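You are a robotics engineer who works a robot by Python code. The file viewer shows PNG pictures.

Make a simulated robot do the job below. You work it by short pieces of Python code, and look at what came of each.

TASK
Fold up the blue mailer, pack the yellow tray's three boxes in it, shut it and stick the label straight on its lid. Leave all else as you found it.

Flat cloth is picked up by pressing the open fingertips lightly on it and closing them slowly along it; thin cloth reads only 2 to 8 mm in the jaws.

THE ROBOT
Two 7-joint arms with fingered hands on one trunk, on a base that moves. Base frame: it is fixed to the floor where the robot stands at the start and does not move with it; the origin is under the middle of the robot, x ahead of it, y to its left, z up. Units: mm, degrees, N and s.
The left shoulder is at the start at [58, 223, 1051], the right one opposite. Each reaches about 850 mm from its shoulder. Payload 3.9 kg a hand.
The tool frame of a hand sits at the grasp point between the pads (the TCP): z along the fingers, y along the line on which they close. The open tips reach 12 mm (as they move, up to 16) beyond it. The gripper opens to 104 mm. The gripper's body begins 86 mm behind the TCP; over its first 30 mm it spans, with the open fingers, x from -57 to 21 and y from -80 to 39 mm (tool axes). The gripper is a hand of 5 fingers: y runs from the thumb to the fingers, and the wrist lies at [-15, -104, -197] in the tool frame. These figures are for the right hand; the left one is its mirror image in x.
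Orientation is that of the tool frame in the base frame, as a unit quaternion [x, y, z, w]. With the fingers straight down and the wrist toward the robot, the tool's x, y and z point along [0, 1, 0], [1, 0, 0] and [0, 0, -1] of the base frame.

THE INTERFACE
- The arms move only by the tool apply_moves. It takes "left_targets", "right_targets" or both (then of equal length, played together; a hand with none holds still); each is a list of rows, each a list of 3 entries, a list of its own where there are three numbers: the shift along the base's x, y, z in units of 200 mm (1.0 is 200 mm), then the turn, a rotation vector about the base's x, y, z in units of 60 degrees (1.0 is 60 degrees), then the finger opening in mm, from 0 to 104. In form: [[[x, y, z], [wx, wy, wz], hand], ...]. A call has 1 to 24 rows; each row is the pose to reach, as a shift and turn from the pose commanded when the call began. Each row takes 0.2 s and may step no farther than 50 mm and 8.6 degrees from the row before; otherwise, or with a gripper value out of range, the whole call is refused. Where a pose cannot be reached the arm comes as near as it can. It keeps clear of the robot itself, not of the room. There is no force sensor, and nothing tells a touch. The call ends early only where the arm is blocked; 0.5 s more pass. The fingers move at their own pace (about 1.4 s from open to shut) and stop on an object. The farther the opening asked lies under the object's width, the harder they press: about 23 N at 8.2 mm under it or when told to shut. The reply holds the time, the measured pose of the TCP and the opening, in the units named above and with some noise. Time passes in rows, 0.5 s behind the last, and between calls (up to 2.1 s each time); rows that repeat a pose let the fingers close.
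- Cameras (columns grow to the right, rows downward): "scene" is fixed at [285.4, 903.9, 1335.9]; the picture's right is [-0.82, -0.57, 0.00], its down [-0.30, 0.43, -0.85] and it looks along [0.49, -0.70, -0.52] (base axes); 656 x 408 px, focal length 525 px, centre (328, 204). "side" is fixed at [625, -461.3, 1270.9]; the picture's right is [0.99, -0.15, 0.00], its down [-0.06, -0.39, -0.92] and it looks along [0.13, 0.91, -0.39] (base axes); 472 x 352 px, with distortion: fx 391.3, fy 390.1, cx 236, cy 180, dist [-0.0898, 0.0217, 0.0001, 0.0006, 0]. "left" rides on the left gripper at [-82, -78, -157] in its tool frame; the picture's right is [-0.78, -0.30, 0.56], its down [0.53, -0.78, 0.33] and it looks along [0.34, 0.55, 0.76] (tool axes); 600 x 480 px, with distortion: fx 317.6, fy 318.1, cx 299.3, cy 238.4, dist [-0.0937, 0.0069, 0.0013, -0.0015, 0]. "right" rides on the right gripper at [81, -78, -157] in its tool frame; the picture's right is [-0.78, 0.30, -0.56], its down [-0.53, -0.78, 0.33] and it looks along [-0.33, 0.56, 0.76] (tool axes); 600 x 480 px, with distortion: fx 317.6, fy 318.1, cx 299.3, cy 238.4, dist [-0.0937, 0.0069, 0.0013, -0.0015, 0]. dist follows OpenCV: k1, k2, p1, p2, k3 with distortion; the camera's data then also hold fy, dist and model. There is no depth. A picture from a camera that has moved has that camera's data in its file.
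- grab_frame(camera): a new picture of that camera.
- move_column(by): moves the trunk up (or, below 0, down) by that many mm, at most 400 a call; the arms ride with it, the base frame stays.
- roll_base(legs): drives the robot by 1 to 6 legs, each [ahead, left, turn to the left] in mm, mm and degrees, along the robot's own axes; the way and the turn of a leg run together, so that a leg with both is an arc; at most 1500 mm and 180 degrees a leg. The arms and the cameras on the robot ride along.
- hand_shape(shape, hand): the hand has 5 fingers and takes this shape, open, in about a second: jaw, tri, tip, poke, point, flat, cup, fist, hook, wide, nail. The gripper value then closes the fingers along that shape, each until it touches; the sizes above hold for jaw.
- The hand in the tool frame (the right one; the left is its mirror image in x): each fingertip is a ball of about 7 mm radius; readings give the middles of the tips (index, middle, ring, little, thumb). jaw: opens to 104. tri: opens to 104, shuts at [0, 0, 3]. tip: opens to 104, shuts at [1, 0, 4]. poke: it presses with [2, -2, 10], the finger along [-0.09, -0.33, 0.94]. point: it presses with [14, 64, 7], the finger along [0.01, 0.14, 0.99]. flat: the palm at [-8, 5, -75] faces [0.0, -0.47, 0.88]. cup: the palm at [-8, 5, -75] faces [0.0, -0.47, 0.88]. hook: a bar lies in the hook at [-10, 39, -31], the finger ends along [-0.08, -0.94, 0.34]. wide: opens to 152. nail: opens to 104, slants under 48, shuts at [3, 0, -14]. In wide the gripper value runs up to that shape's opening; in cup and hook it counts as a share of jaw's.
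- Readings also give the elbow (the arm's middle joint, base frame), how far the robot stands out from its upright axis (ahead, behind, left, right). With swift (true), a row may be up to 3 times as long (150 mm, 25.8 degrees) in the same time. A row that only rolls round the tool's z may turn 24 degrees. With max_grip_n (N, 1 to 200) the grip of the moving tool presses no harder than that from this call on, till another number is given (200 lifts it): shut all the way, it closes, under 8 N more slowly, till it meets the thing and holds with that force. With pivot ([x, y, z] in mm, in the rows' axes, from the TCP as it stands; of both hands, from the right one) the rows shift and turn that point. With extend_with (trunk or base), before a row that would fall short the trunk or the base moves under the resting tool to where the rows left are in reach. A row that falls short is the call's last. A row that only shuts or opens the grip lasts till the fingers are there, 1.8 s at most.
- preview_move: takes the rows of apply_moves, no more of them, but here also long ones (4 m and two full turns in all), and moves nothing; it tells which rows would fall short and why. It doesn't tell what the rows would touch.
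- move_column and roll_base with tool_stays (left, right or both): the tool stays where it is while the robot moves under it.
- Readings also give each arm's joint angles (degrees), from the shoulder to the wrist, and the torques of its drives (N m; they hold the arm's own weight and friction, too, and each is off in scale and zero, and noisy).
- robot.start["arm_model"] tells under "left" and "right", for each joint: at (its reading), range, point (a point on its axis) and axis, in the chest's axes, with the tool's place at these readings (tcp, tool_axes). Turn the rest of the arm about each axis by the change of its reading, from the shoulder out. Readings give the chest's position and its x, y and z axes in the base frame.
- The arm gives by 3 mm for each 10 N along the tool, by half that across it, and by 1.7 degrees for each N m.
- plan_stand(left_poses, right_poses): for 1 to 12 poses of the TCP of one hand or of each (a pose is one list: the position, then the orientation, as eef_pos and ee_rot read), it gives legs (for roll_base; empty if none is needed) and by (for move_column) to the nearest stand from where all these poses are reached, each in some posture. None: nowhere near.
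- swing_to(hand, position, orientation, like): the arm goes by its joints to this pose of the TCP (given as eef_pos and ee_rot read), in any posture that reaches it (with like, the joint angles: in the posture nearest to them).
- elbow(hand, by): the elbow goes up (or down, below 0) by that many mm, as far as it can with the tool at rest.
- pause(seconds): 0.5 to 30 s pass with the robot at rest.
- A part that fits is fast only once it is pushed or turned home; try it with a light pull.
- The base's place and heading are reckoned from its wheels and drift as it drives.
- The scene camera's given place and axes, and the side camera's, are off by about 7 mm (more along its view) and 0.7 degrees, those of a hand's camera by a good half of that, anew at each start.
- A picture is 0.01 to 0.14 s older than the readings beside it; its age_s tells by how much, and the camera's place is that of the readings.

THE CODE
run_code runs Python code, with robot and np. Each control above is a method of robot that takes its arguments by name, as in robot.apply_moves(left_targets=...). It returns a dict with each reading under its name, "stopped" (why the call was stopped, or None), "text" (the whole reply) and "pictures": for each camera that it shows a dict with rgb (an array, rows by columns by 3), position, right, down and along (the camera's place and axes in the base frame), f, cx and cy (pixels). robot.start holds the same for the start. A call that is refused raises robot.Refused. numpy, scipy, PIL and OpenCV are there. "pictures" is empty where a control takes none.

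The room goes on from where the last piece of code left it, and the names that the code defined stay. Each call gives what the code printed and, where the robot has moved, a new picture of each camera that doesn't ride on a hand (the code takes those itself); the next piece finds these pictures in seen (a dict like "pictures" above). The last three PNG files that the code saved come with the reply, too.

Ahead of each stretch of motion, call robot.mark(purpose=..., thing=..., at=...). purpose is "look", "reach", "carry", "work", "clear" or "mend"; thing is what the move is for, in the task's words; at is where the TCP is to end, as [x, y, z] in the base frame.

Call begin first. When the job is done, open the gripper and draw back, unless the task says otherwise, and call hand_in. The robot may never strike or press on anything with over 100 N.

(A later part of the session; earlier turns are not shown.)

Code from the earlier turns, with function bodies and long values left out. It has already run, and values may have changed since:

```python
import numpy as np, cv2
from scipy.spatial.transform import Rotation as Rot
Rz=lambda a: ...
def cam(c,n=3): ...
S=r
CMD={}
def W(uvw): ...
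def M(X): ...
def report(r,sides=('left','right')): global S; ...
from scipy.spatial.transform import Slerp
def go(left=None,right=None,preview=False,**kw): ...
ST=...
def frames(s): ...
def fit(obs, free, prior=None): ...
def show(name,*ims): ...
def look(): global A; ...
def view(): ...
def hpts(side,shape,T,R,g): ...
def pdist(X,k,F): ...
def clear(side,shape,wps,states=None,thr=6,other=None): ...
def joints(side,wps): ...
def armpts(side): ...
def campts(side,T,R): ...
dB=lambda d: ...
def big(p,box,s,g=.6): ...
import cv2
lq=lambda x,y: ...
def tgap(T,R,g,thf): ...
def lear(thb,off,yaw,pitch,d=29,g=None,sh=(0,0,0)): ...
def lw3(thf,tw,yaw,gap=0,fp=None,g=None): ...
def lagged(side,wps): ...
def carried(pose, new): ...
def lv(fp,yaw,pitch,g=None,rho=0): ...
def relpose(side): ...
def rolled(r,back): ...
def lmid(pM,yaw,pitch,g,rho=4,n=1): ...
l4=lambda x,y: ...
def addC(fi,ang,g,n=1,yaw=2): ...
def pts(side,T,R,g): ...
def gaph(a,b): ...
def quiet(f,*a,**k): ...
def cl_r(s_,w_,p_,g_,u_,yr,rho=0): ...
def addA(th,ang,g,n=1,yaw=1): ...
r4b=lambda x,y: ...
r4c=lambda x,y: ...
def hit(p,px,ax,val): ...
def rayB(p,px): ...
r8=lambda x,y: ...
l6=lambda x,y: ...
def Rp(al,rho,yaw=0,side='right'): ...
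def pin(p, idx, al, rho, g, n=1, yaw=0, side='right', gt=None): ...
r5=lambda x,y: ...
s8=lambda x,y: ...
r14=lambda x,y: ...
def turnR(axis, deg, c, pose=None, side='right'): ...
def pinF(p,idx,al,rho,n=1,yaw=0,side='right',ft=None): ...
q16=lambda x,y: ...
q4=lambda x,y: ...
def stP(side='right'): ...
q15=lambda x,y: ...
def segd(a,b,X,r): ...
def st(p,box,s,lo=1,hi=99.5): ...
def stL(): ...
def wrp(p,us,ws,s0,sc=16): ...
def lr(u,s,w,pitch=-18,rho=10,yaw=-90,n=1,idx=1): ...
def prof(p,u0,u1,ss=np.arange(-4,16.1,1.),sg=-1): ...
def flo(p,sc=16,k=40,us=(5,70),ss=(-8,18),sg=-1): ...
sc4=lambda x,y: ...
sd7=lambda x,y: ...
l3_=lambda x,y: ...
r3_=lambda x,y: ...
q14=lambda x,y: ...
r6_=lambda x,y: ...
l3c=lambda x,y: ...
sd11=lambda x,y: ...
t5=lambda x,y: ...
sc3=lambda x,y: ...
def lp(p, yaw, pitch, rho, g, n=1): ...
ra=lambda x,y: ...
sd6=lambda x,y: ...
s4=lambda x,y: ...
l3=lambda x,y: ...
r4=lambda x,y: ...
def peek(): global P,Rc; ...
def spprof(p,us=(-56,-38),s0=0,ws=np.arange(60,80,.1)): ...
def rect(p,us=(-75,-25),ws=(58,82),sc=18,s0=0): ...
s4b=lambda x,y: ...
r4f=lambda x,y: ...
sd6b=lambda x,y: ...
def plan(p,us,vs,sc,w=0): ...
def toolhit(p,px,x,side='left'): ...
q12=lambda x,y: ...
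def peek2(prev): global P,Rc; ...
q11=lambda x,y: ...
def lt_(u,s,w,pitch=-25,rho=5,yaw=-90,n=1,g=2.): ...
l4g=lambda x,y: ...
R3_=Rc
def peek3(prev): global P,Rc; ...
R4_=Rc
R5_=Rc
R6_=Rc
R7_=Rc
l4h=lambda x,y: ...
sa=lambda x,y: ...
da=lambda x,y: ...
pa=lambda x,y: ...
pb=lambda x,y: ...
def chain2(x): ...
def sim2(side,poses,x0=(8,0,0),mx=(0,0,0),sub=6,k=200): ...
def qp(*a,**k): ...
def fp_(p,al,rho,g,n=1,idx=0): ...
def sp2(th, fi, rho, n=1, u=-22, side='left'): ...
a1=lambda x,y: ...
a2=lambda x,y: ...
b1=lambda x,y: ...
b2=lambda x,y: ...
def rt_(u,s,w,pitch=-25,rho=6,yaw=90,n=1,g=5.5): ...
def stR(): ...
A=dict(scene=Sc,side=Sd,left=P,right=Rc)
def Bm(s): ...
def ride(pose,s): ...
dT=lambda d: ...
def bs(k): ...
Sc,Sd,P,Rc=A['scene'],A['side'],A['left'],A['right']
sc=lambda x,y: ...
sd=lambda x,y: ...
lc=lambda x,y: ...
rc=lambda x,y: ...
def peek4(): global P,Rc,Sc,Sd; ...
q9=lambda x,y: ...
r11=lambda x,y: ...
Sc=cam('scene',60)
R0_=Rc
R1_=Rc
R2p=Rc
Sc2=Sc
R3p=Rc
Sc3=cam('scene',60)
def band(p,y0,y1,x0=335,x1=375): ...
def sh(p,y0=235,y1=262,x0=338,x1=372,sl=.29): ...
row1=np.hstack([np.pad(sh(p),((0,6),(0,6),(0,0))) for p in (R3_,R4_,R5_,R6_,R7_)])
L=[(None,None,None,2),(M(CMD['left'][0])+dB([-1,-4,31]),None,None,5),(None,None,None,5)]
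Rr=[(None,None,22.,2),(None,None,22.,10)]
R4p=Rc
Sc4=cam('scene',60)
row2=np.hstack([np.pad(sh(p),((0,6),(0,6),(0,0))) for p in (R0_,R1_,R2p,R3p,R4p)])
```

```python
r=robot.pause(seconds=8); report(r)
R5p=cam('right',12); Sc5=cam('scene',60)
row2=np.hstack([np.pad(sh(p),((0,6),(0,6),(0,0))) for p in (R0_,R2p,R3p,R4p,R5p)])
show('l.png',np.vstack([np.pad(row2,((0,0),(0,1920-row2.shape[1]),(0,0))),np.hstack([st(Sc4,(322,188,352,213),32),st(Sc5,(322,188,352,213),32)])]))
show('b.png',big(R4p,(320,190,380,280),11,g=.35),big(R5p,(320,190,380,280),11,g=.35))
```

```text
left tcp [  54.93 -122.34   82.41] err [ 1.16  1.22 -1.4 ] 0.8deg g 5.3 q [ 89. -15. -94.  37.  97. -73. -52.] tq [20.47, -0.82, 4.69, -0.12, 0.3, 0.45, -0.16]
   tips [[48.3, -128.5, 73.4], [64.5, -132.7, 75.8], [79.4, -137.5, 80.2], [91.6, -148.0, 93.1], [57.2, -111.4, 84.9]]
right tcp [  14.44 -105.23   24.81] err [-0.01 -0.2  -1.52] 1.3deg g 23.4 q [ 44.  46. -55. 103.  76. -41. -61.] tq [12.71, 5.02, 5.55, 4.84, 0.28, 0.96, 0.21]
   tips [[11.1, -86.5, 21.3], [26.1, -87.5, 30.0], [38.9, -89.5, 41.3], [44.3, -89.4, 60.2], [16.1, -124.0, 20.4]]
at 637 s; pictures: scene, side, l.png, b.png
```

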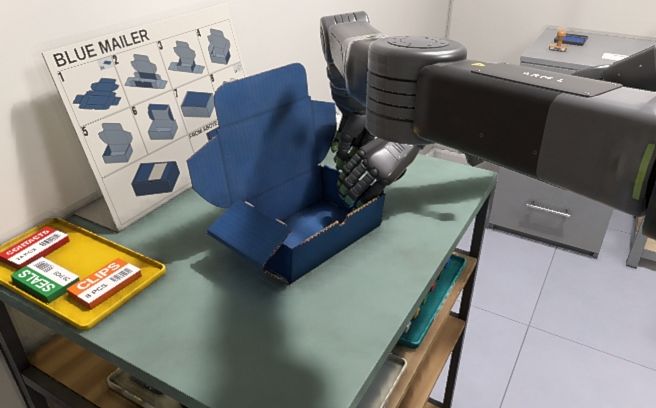

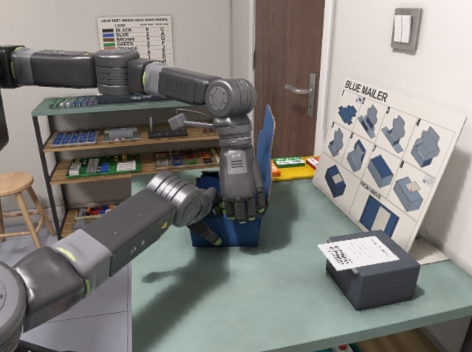

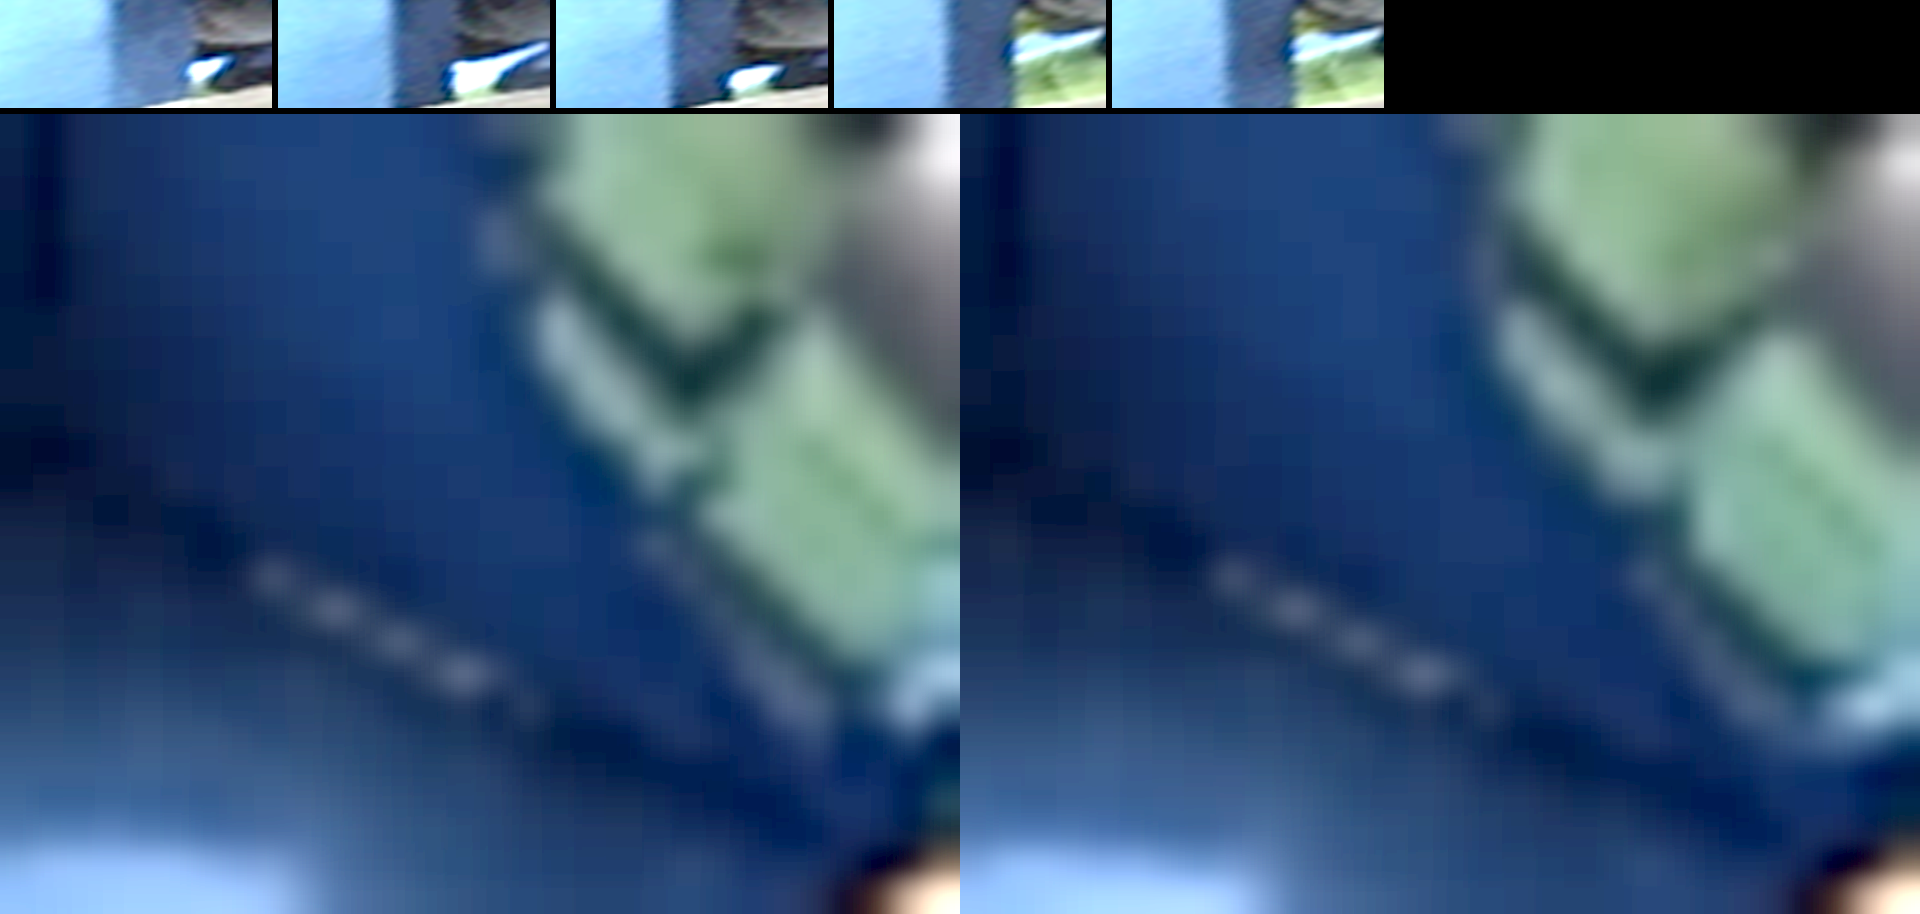

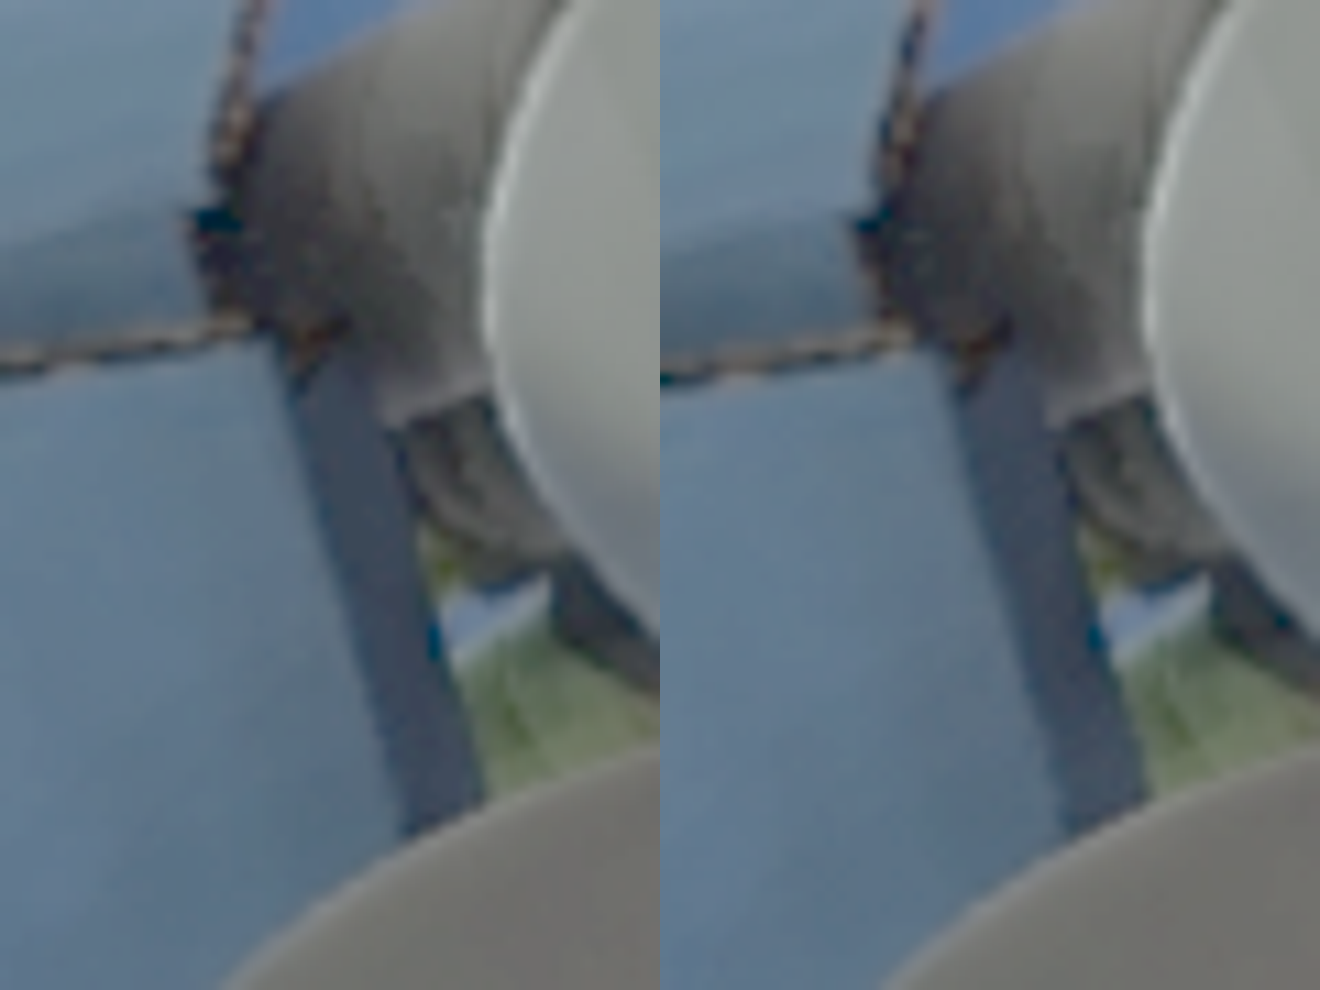

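```python
ST.update(spR=86,inR=94,roll=0,w=0); print({k:round(v,1) for k,v in ST.items()})
for al,rho,g in ((0,-10,96),(-4,-8,96),(4,-12,90),(0,-15,80)):
    p=pin([-22,g-4,7.5],0,al,rho,g,side='right')
    X,r_,n_=hpts('right','jaw',p[0],p[1],g); F=frames(ST); print(al,rho,g,{k:(round(float((pdist(X,k,F)-r_).min()),1),str(n_[(pdist(X,k,F)-r_).argmin()])) for k in('spR','outR','inR','front','back','lid','base')})
R3w=[sp2(th,fi,rho,2,u) for th,fi,rho,u in [((-72,62),(-8,122),-10,-19),((-57,41),(5,101),-12,-19),((-31,45),(28,92),-13,-19),((-9,50),(44,80),-15,-19),((-9,47),(38,60),-18,-19),((-9,42),(30,46),-23,-19),((-9,35),(22,36),-28,-19),((-8.5,24),(16,24),-32,-19)]]
sim2('left',R3w,x0=(49,54,54),mx=(85,90,90))
```

```text
{'u': 58.6, 'v': -5.3, 'w': 0, 'yaw': -11.9, 'tilt': 0, 'roll': 0, 'front': 84.1, 'back': 84.0, 'lid': -0.0, 'tuck': 0, 'earLF': 84.9, 'earRF': 90, 'earLB': 85.6, 'earRB': 90, 'outL': 48.4, 'outR': 90.7, 'spL': 54, 'spR': 86, 'inL': 54.4, 'inR': 94, 'dustL': 0, 'dustR': 0}
g 96 [[-22.0, 92.0, 7.5], [-5.1, 92.0, 9.5], [10.9, 93.0, 16.4], [22.4, 90.4, 37.2], [-16.3, -19.0, 9.5]] tcp [37.  11.6]
0 -10 96 {'spR': (-3.6, 't1'), 'outR': (-4.0, 't1'), 'inR': (4.2, 't1'), 'front': (29.0, 'palm'), 'back': (42.1, 'l2'), 'lid': (47.9, 'l1'), 'base': (-0.5, 'i2')}
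g 96 [[-22.0, 92.0, 7.5], [-5.0, 92.1, 8.9], [11.2, 93.5, 15.2], [23.4, 92.4, 35.7], [-16.2, -18.6, 17.1]] tcp [37.4 15.2]
-4 -8 96 {'spR': (-4.6, 't1'), 'outR': (-4.7, 't1'), 'inR': (2.7, 't1'), 'front': (32.9, 'palm'), 'back': (40.9, 'l2'), 'lid': (45.8, 'l1'), 'base': (-0.5, 'i2')}
g 90 [[-22.0, 86.0, 7.5], [-5.2, 85.8, 10.2], [10.5, 86.3, 17.7], [21.4, 82.5, 38.2], [-16.3, -18.9, 2.4]] tcp [33.8  8.2]
4 -12 90 {'spR': (0.5, 't1'), 'outR': (-0.2, 't1'), 'inR': (8.2, 't1'), 'front': (25.0, 'palm'), 'back': (43.2, 'l2'), 'lid': (50.0, 'l2'), 'base': (-0.5, 'i2')}
g 80 [[-22.0, 76.0, 7.5], [-5.4, 76.0, 11.2], [9.8, 77.0, 19.4], [19.8, 75.2, 40.0], [-16.5, -19.0, 10.0]] tcp [29.  12.2]
0 -15 80 {'spR': (1.4, 't1'), 'outR': (0.8, 't1'), 'inR': (9.2, 't1'), 'front': (22.1, 'palm'), 'back': (45.0, 'l2'), 'lid': (52.4, 'l2'), 'base': (-0.5, 'i2')}
0 g72 [51, 54, 54] tip [21.0, 84.0] [] low 53 t2
1 g71 [51, 54, 54] tip [21.0, 84.0] [] low 33 t2
2 g60 [64, 54, 54] tip [40.0, 77.0] [('out', 't2', np.float64(0.9), [-31.0, 45.0])] low 36 t2
3 g45 [89, 54, 54] tip [68.0, 54.0] [('out', 't2', np.float64(2.5), [-9.0, 50.0])] low 41 t2
4 g33 [89, 62, 62] tip [61.0, 36.0] [('out', 't2', np.float64(2.6), [-9.0, 47.0]), ('in', 'i2', np.float64(0.7), [38.0, 60.0])] low 38 t2
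5 g24 [88, 74, 73] tip [42.0, 16.0] [('out', 't2', np.float64(3.8), [-9.0, 42.0]), ('in', 'i2', np.float64(1.9), [30.0, 46.0])] low 33 t2
6 g15 [87, 82, 82] tip [24.0, 7.0] [('out', 't2', np.float64(5.1), [-9.0, 35.0]), ('in', 'i2', np.float64(2.4), [22.0, 36.0])] low 27 t2
7 g9 [85, 87, 87] tip [12.0, 4.0] [('out', 't2', np.float64(6.6), [-9.0, 24.0]), ('in', 'i2', np.float64(2.4), [16.0, 24.0])] low 16 t2
at 637 s; pictures: none, as the robot has not moved
```

```python
pf=pin([-20,86,3.5],0,-2,-7,100,side='right')
T=M(CMD['right'][0]); Rm=Slerp([0,1],Rot.from_matrix([CMD['right'][1],pf[1]]))
Rr=[(None,None,22.,1),(None,None,40.,1),(T*.75+pf[0]*.25+[0,0,4],Rm(.2).as_matrix(),70.,2),(pf[0]+[0,0,9],pf[1],100.,5),(pf[0],pf[1],100.,2)]
clear('right','jaw',Rr,None,thr=8)
T=M(CMD['left'][0]); Rm=Slerp([0,1],Rot.from_matrix([CMD['left'][1],R3w[0][1]]))
L=[(T+dB([0,12,22]),None,8.,1),(T+dB([-18,95,52]),Rm(.3).as_matrix(),30.,3),(R3w[0][0]+dB([0,-35,50]),Rm(.7).as_matrix(),60.,4),R3w[0][:3]+(3,),R3w[1][:3]+(2,)]
XR,rR=armpts('right')
clear('left','jaw',L,None,thr=14,other=(XR,rR)); joints('left',L+[r[:3]+(2,) for r in R3w[2:]]); go(left=L,right=Rr,preview=True)
```

```text
g 100 [[-20.0, 86.0, 3.5], [-3.0, 86.0, 4.6], [13.3, 87.2, 10.6], [25.9, 85.2, 31.1], [-14.2, -28.9, 9.2]] tcp [29.2  9.2]
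0 wp 0 {'front': (5.2, 'i1'), 'outR': (7.7, 'i1'), 'spR': (0.4, 'i1'), 'inR': (0.1, 'i1')}
1 wp 1 {'front': (5.0, 'i1'), 'spR': (1.1, 'i1'), 'inR': (1.0, 'i1')}
2 wp 2 {'front': (6.0, 'i1'), 'spR': (4.6, 'i1'), 'inR': (4.4, 'i1')}
3 wp 2 {}
4 wp 3 {}
5 wp 3 {}
6 wp 3 {}
7 wp 3 {'base': (7.9, 'i2')}
8 wp 3 {'base': (4.5, 'i2'), 'outR': (5.5, 't1'), 'spR': (6.0, 't1'), 'table': (6.5, 'i2')}
9 wp 4 {'base': (0.0, 'i2'), 'outR': (3.5, 't1'), 'spR': (3.8, 't1'), 'table': (2.0, 'i2')}
10 wp 4 {'base': (-4.5, 'i2'), 'outR': (1.6, 't1'), 'spR': (1.9, 't1'), 'table': (-2.5, 'i2'), 'earRF': (7.3, 't1')}
0 wp 0 {'outR': (10.9, 'i2'), 'spR': (10.9, 'i2'), 'dustR': (10.6, 'l2')}
1 wp 1 {'hand': (10.7, 'i2')}
2 wp 1 {'hand': (10.7, 'i2')}
3 wp 1 {}
4 wp 2 {}
5 wp 2 {}
6 wp 2 {}
7 wp 2 {}
8 wp 3 {}
9 wp 3 {}
10 wp 3 {}
11 wp 4 {'outL': (9.4, 't2'), 'spL': (9.2, 't2'), 'inL': (13.2, 't2')}
12 wp 4 {'outL': (6.4, 't2'), 'spL': (6.7, 't2'), 'inL': (9.7, 'i2')}
0 [87, -13, -82, 40, 85, -80, -50] 0.0 [-149.  129.  323.]
1 [86, -2, -80, 53, 88, -77, -49] 0.0 [-137.  190.  316.]
2 [84, 6, -75, 62, 91, -75, -50] 0.0 [-138.  240.  305.]
3 [81, 14, -70, 67, 94, -74, -53] 0.0 [-145.  281.  290.]
4 [76, 20, -64, 70, 97, -74, -58] 0.0 [-158.  316.  268.]
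5 [71, 24, -56, 71, 101, -76, -64] 0.0 [-174.  342.  247.]
6 [66, 27, -48, 69, 105, -79, -71] 0.0 [-189.  359.  228.]
7 [62, 29, -40, 66, 108, -83, -77] 0.0 [-202.  369.  213.]
8 [58, 27, -34, 60, 110, -87, -83] 0.0 [-209.  361.  193.]
9 [55, 24, -28, 52, 112, -91, -90] 0.0 [-211.  349.  180.]
10 [55, 21, -22, 42, 112, -96, -98] 0.0 [-207.  335.  176.]
11 [53, 21, -21, 43, 112, -95, -99] 0.0 [-212.  331.  167.]
12 [51, 20, -20, 43, 111, -94, -100] 0.0 [-216.  327.  158.]
13 [50, 20, -21, 49, 110, -90, -98] 0.0 [-222.  329.  152.]
14 [48, 21, -23, 54, 109, -87, -95] 0.0 [-227.  331.  147.]
15 [48, 22, -26, 59, 107, -83, -93] 0.0 [-231.  337.  145.]
16 [47, 23, -29, 64, 104, -80, -90] 0.0 [-234.  342.  146.]
17 [48, 25, -33, 69, 101, -76, -88] 0.0 [-235.  354.  152.]
18 [50, 28, -39, 73, 98, -72, -85] 0.0 [-234.  365.  161.]
19 [50, 30, -41, 77, 95, -69, -83] 0.0 [-237.  373.  163.]
20 [50, 31, -44, 81, 91, -66, -82] 0.0 [-240.  381.  167.]
21 [49, 32, -44, 83, 90, -64, -83] 0.0 [-246.  385.  163.]
22 [47, 33, -44, 84, 88, -62, -83] 0.0 [-252.  389.  159.]
23 [45, 33, -42, 85, 87, -60, -85] 0.0 [-260.  390.  151.]
24 [43, 33, -40, 86, 87, -59, -87] 0.0 [-268.  389.  144.]
13 rows: every row is in reach
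left fingertips at the last pose, as now bent (base frame): [[716.0, 450.0, 898.0], [733.0, 451.0, 901.0], [748.0, 453.0, 907.0], [761.0, 462.0, 919.0], [724.0, 466.0, 885.0]]
right fingertips at the last pose, as now bent (base frame): [[698.0, 266.0, 826.0], [715.0, 264.0, 828.0], [731.0, 262.0, 832.0], [744.0, 264.0, 847.0], [700.0, 229.0, 829.0]]
at 637 s; pictures: scene, side
```

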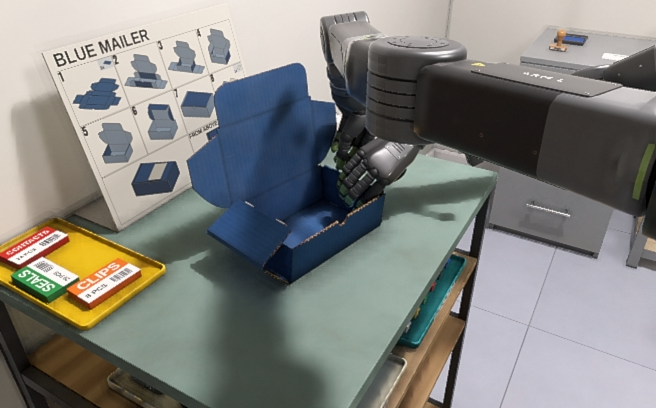

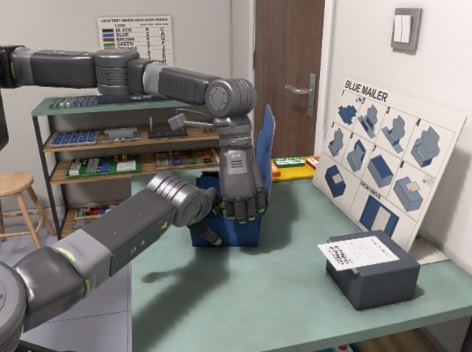

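```python
pf=qp([-20,82,3.5],0,-2,-7,100,side='right')
T=M(CMD['right'][0]); Rm=Slerp([0,1],Rot.from_matrix([CMD['right'][1],pf[1]]))
Rr=[(None,None,22.,1),(None,None,40.,1),(T*.75+pf[0]*.25+[0,0,4],Rm(.2).as_matrix(),70.,2),(pf[0]+[0,0,9],pf[1],100.,5),(pf[0],pf[1],100.,2)]
robot.mark(purpose='reach',thing='blue mailer left side flap (right fingers hold the floor)',at=[float(x) for x in W(L[-1][0])])
go(left=L,right=Rr,max_grip_n=200); look(); stP(); stP('left')
```

```text
left tcp [ 67.68 131.39  72.01] err [ 0.31  0.54 -0.71] 1.0deg g 72.2 q [  58.   29.  -53.   43.  142.  -84. -108.] tq [19.52, 2.63, 5.15, 3.14, 1.2, 0.02, -0.12]
   tips [[55.6, 99.7, 99.7], [71.8, 99.6, 102.9], [88.4, 101.0, 107.1], [100.9, 109.1, 119.9], [74.3, 158.5, 38.9]]
right tcp [ 29.03 -81.29  11.61] err [1.44 1.13 3.38] 1.8deg g 94.9 q [ 56.  32. -59.  87.  76. -64. -40.] tq [12.39, 2.27, 3.72, 3.64, 0.06, 0.29, 0.14]
   tips [[33.9, -25.4, 7.5], [51.4, -27.4, 8.4], [66.2, -29.6, 14.3], [77.8, -37.2, 33.1], [18.3, -138.2, 10.4]]
  >> left joints allow a turn about the tool's z of: [20.0, -80.0]
  >> right joints allow a turn about the tool's z of: [150.0, -140.0]
[[-20.0, 82.3, 8.5], [-2.5, 83.9, 9.4], [12.5, 84.8, 15.3], [25.4, 79.8, 34.1], [-12.0, -31.3, 11.4]] [[5.9, 55.9, 2.8], [-11.6, 57.1, 3.9], [-27.2, 57.6, -0.2], [-42.1, 52.1, -17.2], [0.2, -57.9, 1.9]]
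F (array([-1.1, -2.7,  2.2]), array([ 1.8, -1.6, -1.1, -1.1, -0.4, -0.9, -0.1]))
[[-24.6, 4.8, 100.7], [-8.7, 1.6, 103.9], [7.3, -3.2, 108.1], [17.8, -13.7, 120.9], [-18.4, -56.6, 39.9]] [[-6.0, 43.2, 3.8], [10.5, 43.2, 2.8], [27.5, 42.8, 0.1], [41.4, 44.7, -13.7], [0.0, -43.2, 2.8]]
F (array([-1.2,  1.3, -7.5]), array([ 4. , -1.5, -2.8, -3. , -0.9, -0.9, -0.5]))
at 641 s; pictures: scene, side, a.png, b.png
```

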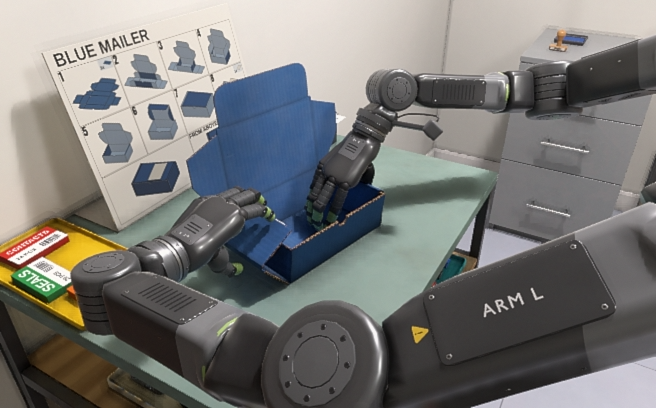

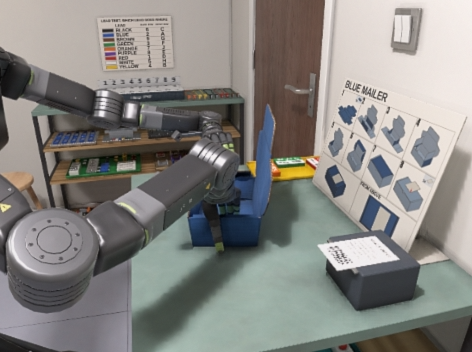

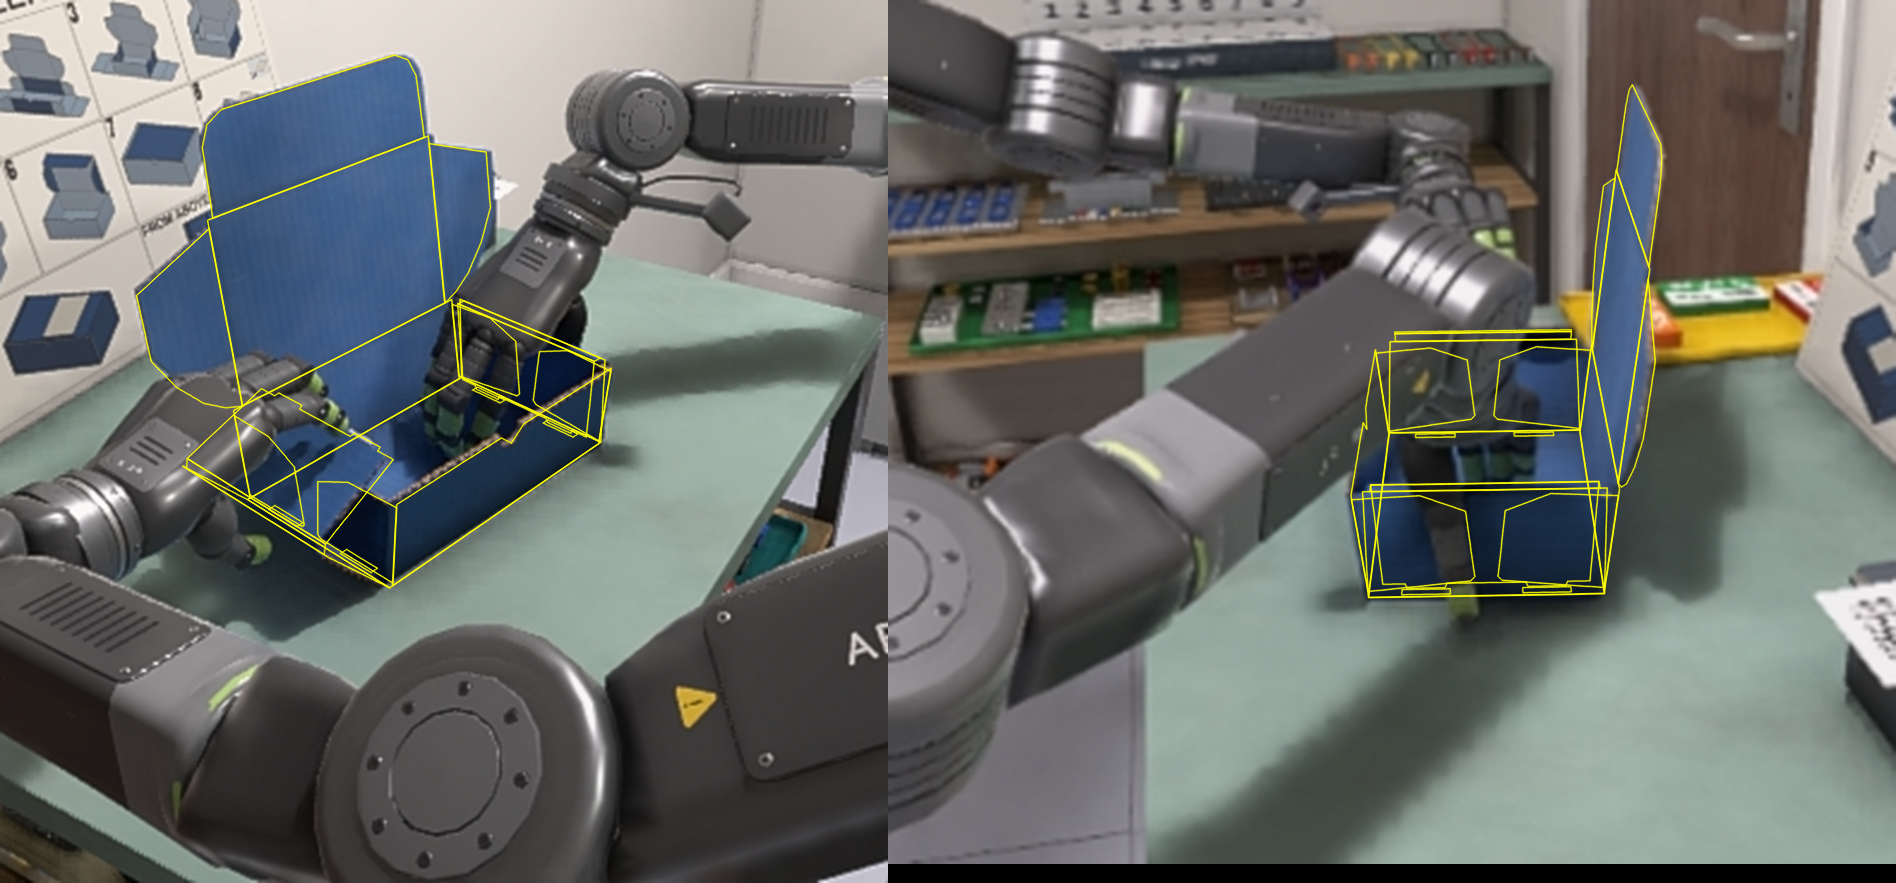

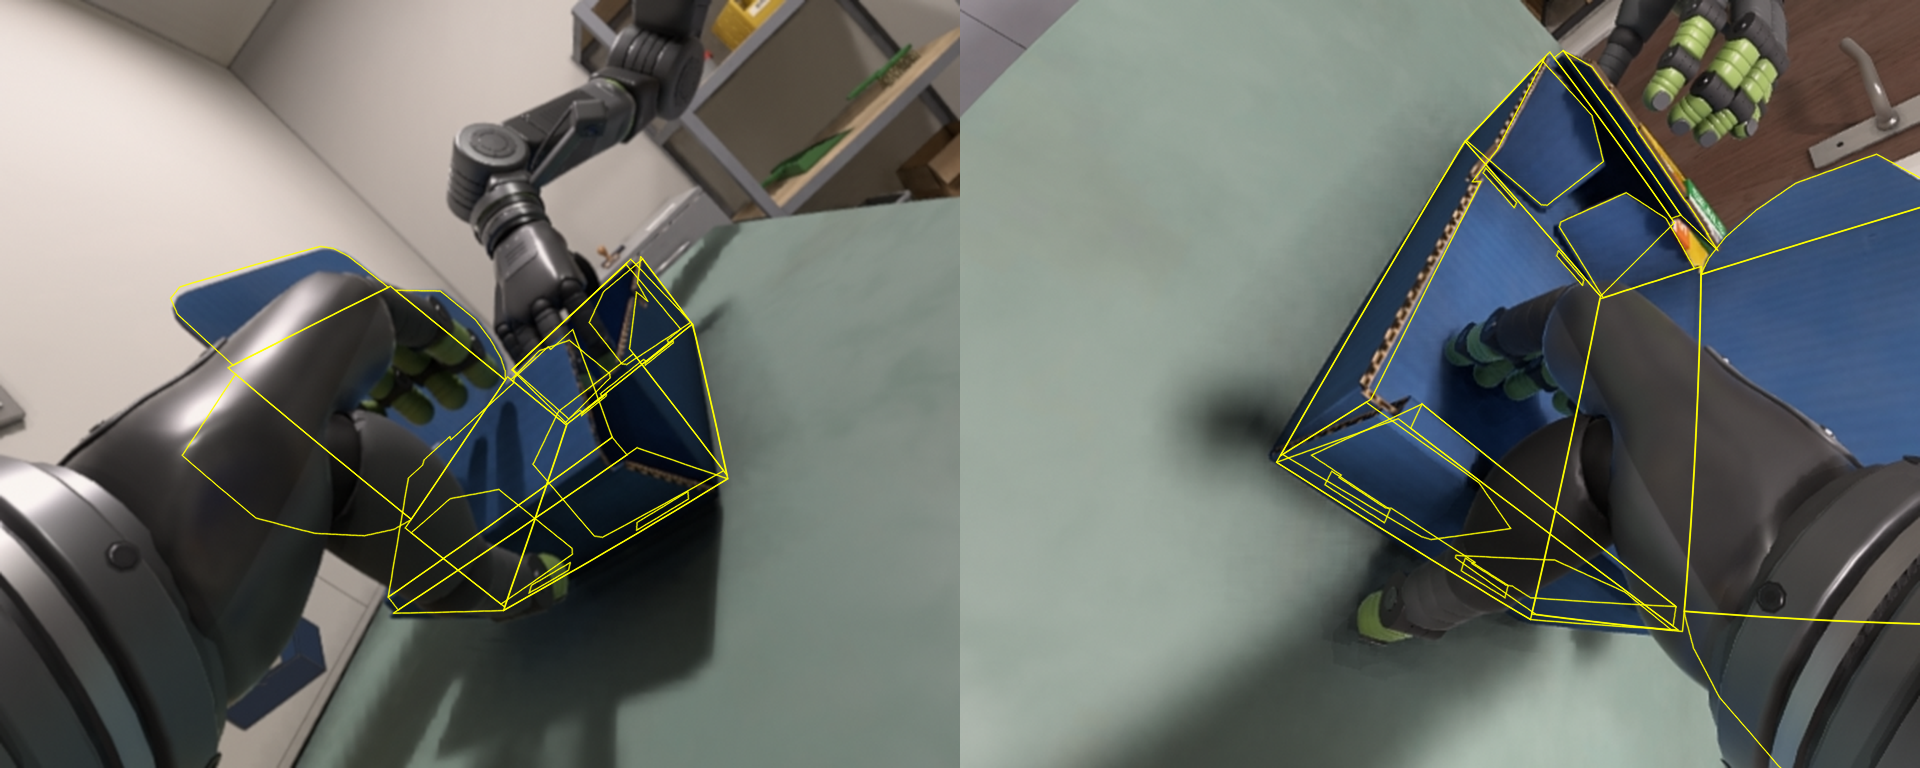

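```python
L=[r[:3]+(2,) for r in R3w[2:]]+[(None,None,0.,2)]
robot.mark(purpose='work',thing='blue mailer: roll the left wall over the ears',at=[float(x) for x in W(R3w[-1][0])])
go(right=[(M(CMD['right'][0])+[0,0,-2.5],None,100.,1)])
go(left=L,max_grip_n=14); ST.update(outL=90,spL=80,inL=100,earLF=90,earLB=90); look(); stP(); stP('left')
```

```text
left tcp [ 67.38 131.42  72.11] err [ 0.01  0.56 -0.61] 1.0deg g 72.2 q [  58.   29.  -54.   43.  142.  -84. -108.] tq [19.64, 2.07, 4.61, 2.84, 1.24, -0.14, -0.24]
   tips [[55.3, 99.7, 99.8], [71.5, 99.6, 103.0], [88.1, 101.0, 107.2], [100.6, 109.1, 120.0], [74.0, 158.6, 39.0]]
right tcp [ 29.47 -80.82  11.51] err [1.88 1.59 5.78] 2.0deg g 98.5 q [ 56.  32. -59.  87.  76. -63. -40.] tq [10.44, 2.44, 2.71, 2.38, -0.09, -0.11, 0.03]
   tips [[34.5, -24.9, 7.7], [52.0, -25.0, 8.6], [66.7, -29.3, 14.6], [78.3, -36.9, 33.3], [18.7, -137.7, 9.9]]
  >> right joints allow a turn about the tool's z of: [150.0, -140.0]
left tcp [ 59.48 101.18  27.61] err [-0.34  0.99  0.11] 1.1deg g 6.2 q [ 58.  41. -67.  85. 104. -43. -91.] tq [15.87, 2.38, 6.79, 3.1, 0.71, 1.26, -0.03]
   tips [[55.3, 98.3, 22.3], [70.6, 94.8, 31.1], [79.7, 88.5, 43.0], [87.1, 91.9, 60.8], [62.8, 116.0, 22.2]]
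right tcp [ 27.51 -77.95  12.21] err [-0.08  4.47  6.48] 2.1deg g 95.5 q [ 56.  32. -59.  86.  76. -63. -40.] tq [10.79, 4.41, 1.99, 2.43, -0.6, -0.75, 0.02]
   tips [[31.5, -27.6, 6.5], [49.1, -23.8, 9.3], [64.8, -26.4, 15.3], [77.3, -31.4, 34.4], [16.7, -134.8, 10.5]]
  >> left joints allow a turn about the tool's z of: [210.0, -30.0]
[[-21.9, 79.6, 7.5], [-5.5, 86.9, 10.3], [10.4, 87.7, 16.3], [23.7, 85.3, 35.4], [-14.2, -28.4, 11.5]] [[6.1, 50.2, 4.8], [-10.7, 57.2, 3.9], [-27.2, 57.6, -0.2], [-42.6, 54.9, -17.6], [0.2, -57.9, 1.9]]
F (array([0. , 0.8, 5.3]), array([ 2.2, -1.7, -1.5, -0.9, -0.6, -1.1, -0.2]))
[[-24.6, 6.3, 23.3], [-8.9, 6.5, 32.1], [1.3, 10.8, 44.0], [7.9, 6.0, 61.8], [-20.9, -12.6, 23.2]] [[-6.0, 2.8, 3.1], [11.9, 4.2, 4.2], [26.5, 10.2, 0.3], [41.8, 8.2, -11.7], [-1.6, -15.9, 2.4]]
F (array([-4.1,  3.1, -2.7]), array([ 1.8, -1.2, -0.8, -2. ,  0.2, -0.9, -0.2]))
at 646 s; pictures: scene, side, a.png, b.png
```

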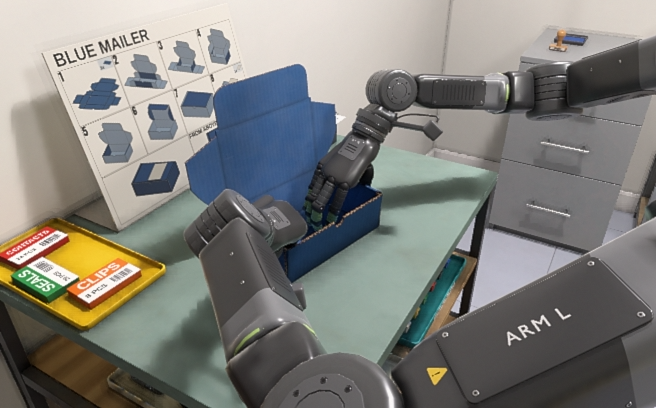

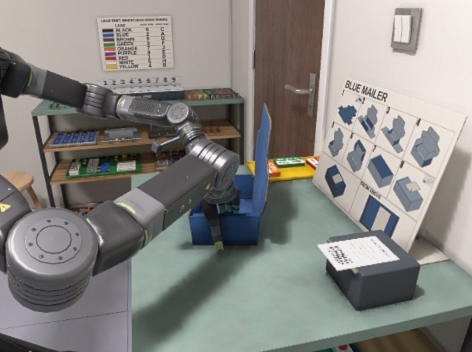

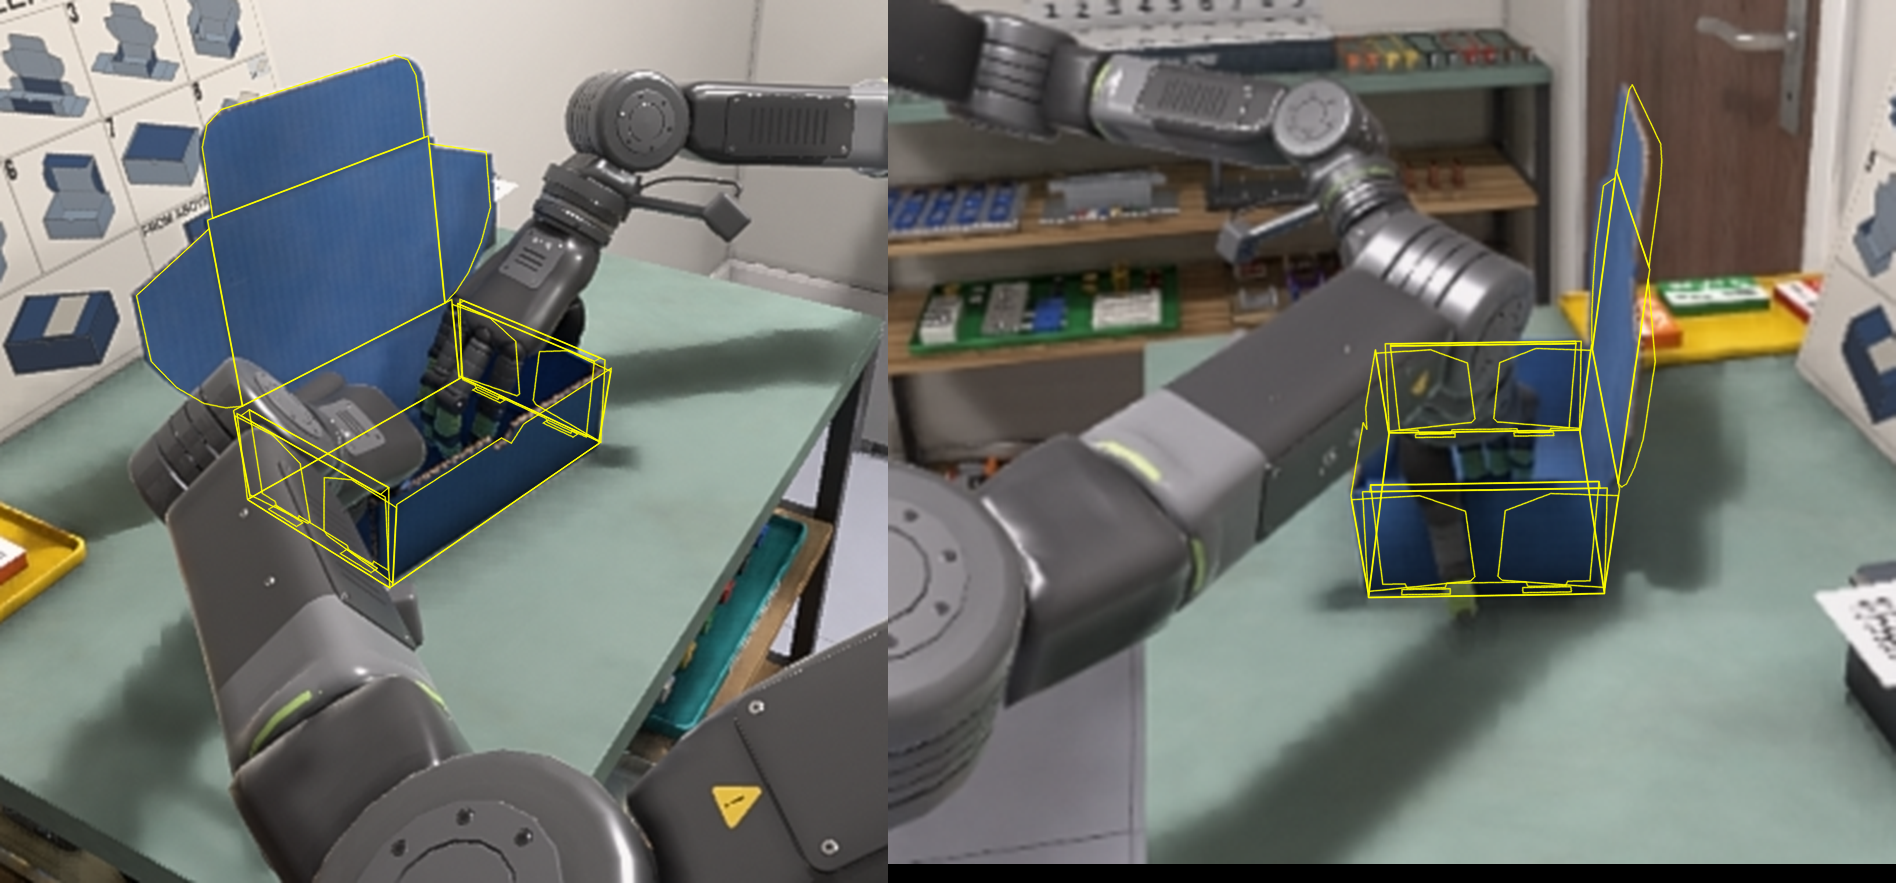

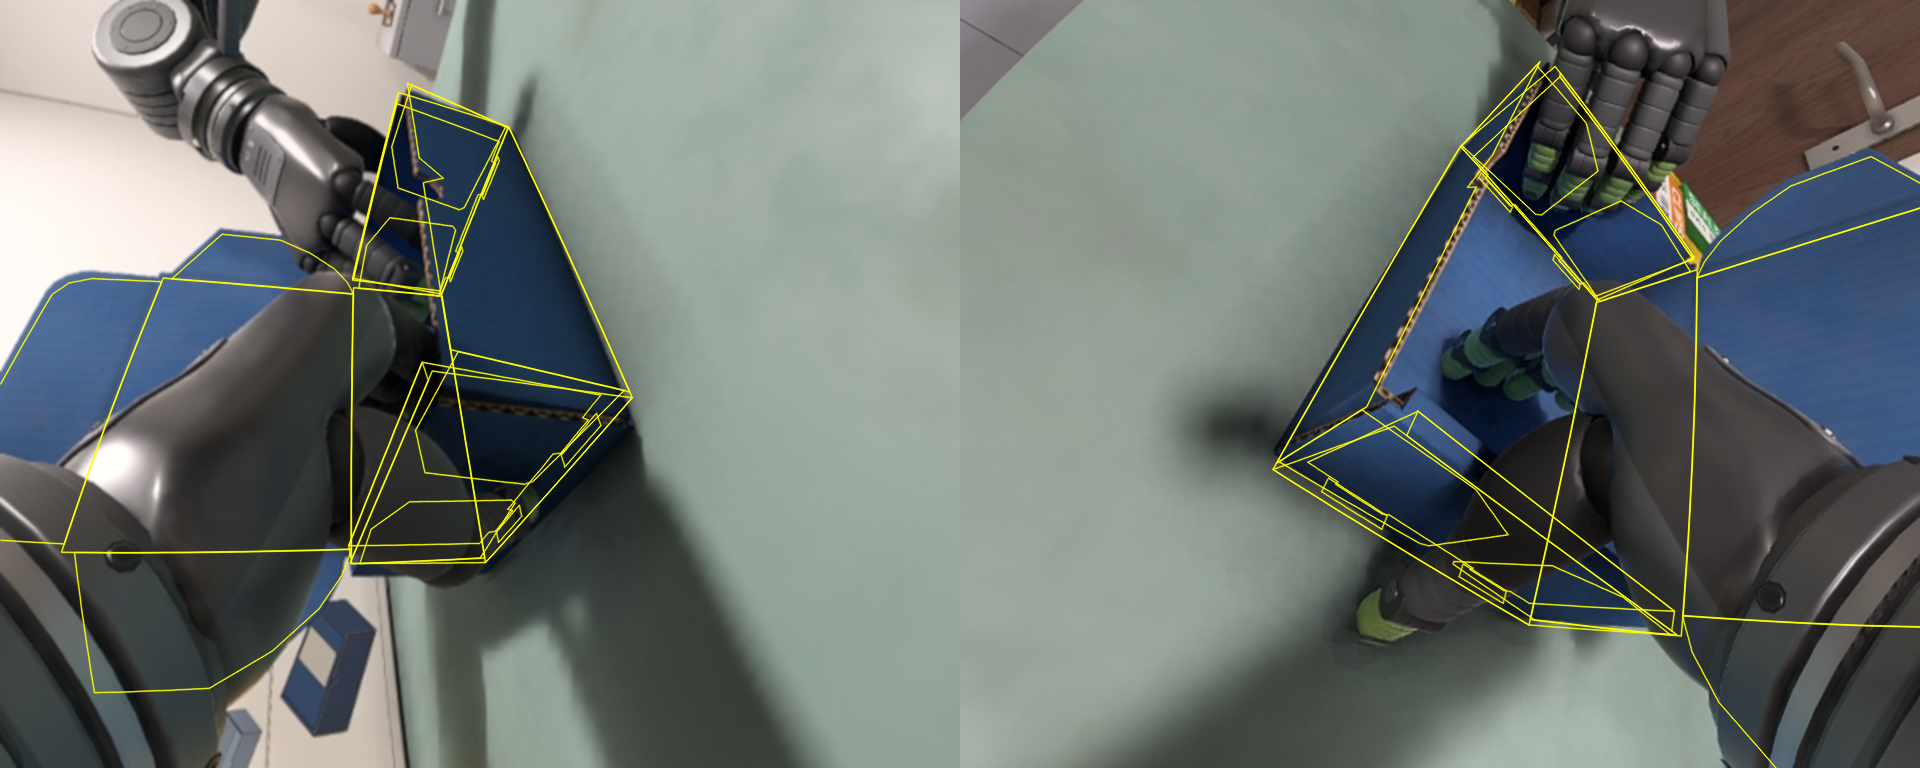

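```python
obs=[(A['scene'],a1(137,292),'dustL',(236,155.3)),(A['scene'],a1(489,153),'dustR',(236,-155.3)),(A['scene'],a1(597,443),'base',(-68,-107,-2)),(A['scene'],a1(605,368),'front',(-134,-104.5)),
(A['side'],a2(1370,592),'outR',(-68,-107,-2)),(A['side'],a2(1600,592),'outR',(68,-107,-2)),
(A['left'],b1(636,423),'base',(-68,107,-2)),(A['left'],b1(508,133),'base',(-68,-107,-2)),(A['left'],b1(402,92),'front',(-134,-104.5)),(A['left'],b1(222,229),'dustR',(236,-155.3)),(A['left'],b1(350,574),'outL',(68,176.5,-2)),
(A['right'],b2(1276,450),'outR',(-68,-107,-2)),(A['right'],b2(1378,386),'front',(-134,-104.5)),(A['right'],b2(1870,150),'dustL',(236,155.3)),(A['right'],b2(1462,144),'base',(-68,107,-2))]
fit(obs,['u','v','yaw','front','back']); yB=ST['yaw']; view(); stP('left')
Rc=cam('right',10); show('l.png',big(Rc,(300,80,420,200),8,g=.45),big(Rc,(240,220,340,320),9,g=.45))
new=(30,-2,0)
pl=turnR([1,0,0],6,[0,108,-2],side='left'); pl=(pl[0]+[0,0,-1],pl[1],0.)
pl2=carried(pl,new); pl2=(pl2[0],Rz(np.radians(-5))@pl2[1],0.)
T=M(CMD['right'][0]); up=T+[0,0,92]
ST_c=dict(ST); ST.update(u=new[0],v=new[1],yaw=new[2]); yB=0
e=rt_(19,3,90); Rm=Slerp([0,1],Rot.from_matrix([CMD['right'][1],e[1]]))
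Rr=[(T+[0,0,8],None,100.,2),(up+dB([-6,0,0]),Rm(.1).as_matrix(),100.,3),(e[0]+dB([-12,-105,50]),Rm(.6).as_matrix(),40.,4),(e[0]+dB([-6,-60,40]),Rm(.9).as_matrix(),5.5,3)]
L=[pl[:2]+(0.,2),(None,None,0.,2),pl2[:2]+(0.,6)]
X,r_,n_=hpts('left','jaw',pl2[0],pl2[1],8); cL_,crl=campts('left',pl2[0],pl2[1]); oth=(np.vstack([X,cL_]),np.r_[r_,crl])
clear('right','jaw',Rr+[(e[0]+dB([2,-12,18]),e[1],5.5,2),e[:3]+(2,)],[dict(u=ST_c['u'],v=ST_c['v'],yaw=ST_c['yaw'])]*2+[{}]*4,thr=14,other=oth); go(left=L,right=Rr,preview=True); joints('right',Rr+[e[:3]+(2,)])
```

```text
{'u': 60.8, 'v': -0.5, 'yaw': -13.1, 'front': 85.8, 'back': 85.9} res [[-2.1, 2.0], [0.6, 0.7], [-0.5, 2.3], [-0.5, 1.2], [-1.0, 0.2], [0.5, -0.2], [1.0, -1.9], [3.7, -2.0], [3.1, -2.2], [-1.1, -0.9], [-1.8, 2.1], [0.1, 3.3], [1.6, -0.2], [-0.4, 0.8], [1.8, 1.7]]
[[-27.7, 12.0, 23.3], [-12.0, 11.9, 32.1], [-1.8, 16.0, 44.0], [4.7, 11.0, 61.8], [-24.4, -6.9, 23.2]] [[-6.0, 2.8, 3.1], [11.9, 4.2, 4.2], [26.5, 10.2, 0.3], [41.8, 8.2, -11.7], [-1.6, -15.9, 2.4]]
F (array([-4.1,  3.1, -2.7]), array([ 1.8, -1.2, -0.8, -2. ,  0.2, -0.9, -0.2]))
[[14.0, -14.7, 80.1], [30.9, -14.7, 81.8], [46.5, -17.3, 86.7], [60.4, -24.1, 98.6], [19.0, 3.0, 90.0]]
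0 wp 0 {'base': (-5.7, 'i2'), 'outR': (9.6, 't1'), 'spR': (10.0, 't1'), 'table': (-3.7, 'i2')}
1 wp 0 {'base': (-1.7, 'i2'), 'outR': (11.3, 't1'), 'spR': (11.7, 't1'), 'table': (0.3, 'i2')}
2 wp 1 {'base': (10.1, 'i2'), 'table': (12.1, 'i2')}
3 wp 1 {}
4 wp 1 {}
5 wp 2 {}
6 wp 2 {}
7 wp 2 {}
8 wp 2 {}
9 wp 3 {}
10 wp 3 {}
11 wp 3 {}
12 wp 4 {'lid': (11.6, 'l2'), 'dustL': (11.5, 'l1')}
13 wp 4 {'lid': (11.0, 'l2'), 'dustL': (6.8, 'l1')}
14 wp 5 {'dustL': (7.0, 'l1'), 'outL': (12.6, 'i2'), 'spL': (12.0, 'i2')}
15 wp 5 {'outL': (9.1, 'i2'), 'spL': (9.3, 'i2'), 'dustL': (7.3, 'l1'), 'inL': (11.0, 't2')}
12 rows: every row is in reach
left fingertips at the last pose, as now bent (base frame): [[662.0, 414.0, 842.0], [677.0, 412.0, 850.0], [688.0, 408.0, 862.0], [694.0, 410.0, 880.0], [665.0, 433.0, 844.0]]
right fingertips at the last pose, as now bent (base frame): [[698.0, 424.0, 926.0], [714.0, 432.0, 926.0], [730.0, 435.0, 931.0], [744.0, 440.0, 950.0], [707.0, 325.0, 969.0]]
0 [58, 33, -63, 87, 76, -62, -37] 0.0 [-223. -382.  195.]
1 [59, 33, -64, 87, 76, -62, -37] 0.0 [-221. -384.  200.]
2 [63, 34, -66, 90, 78, -64, -34] 0.0 [-214. -389.  218.]
3 [68, 35, -68, 91, 81, -65, -32] 0.0 [-207. -393.  239.]
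4 [72, 35, -69, 93, 83, -67, -30] 0.0 [-201. -396.  260.]
5 [77, 31, -73, 90, 83, -69, -28] 0.0 [-182. -373.  275.]
6 [80, 26, -76, 86, 84, -71, -27] 0.0 [-166. -347.  291.]
7 [84, 21, -78, 82, 85, -73, -26] 0.0 [-154. -320.  307.]
8 [87, 15, -80, 77, 86, -75, -27] 0.0 [-144. -289.  322.]
9 [88, 11, -82, 73, 86, -76, -27] 0.0 [-140. -267.  326.]
10 [88, 7, -83, 68, 86, -77, -29] 0.0 [-137. -243.  329.]
11 [89, 3, -84, 63, 86, -78, -30] 0.0 [-136. -218.  331.]
12 [87, -4, -84, 55, 83, -78, -32] 0.0 [-140. -179.  320.]
13 [85, -12, -83, 43, 81, -78, -36] 0.0 [-150. -134.  310.]
at 646 s; pictures: scene, side, a.png, b.png, l.png
```

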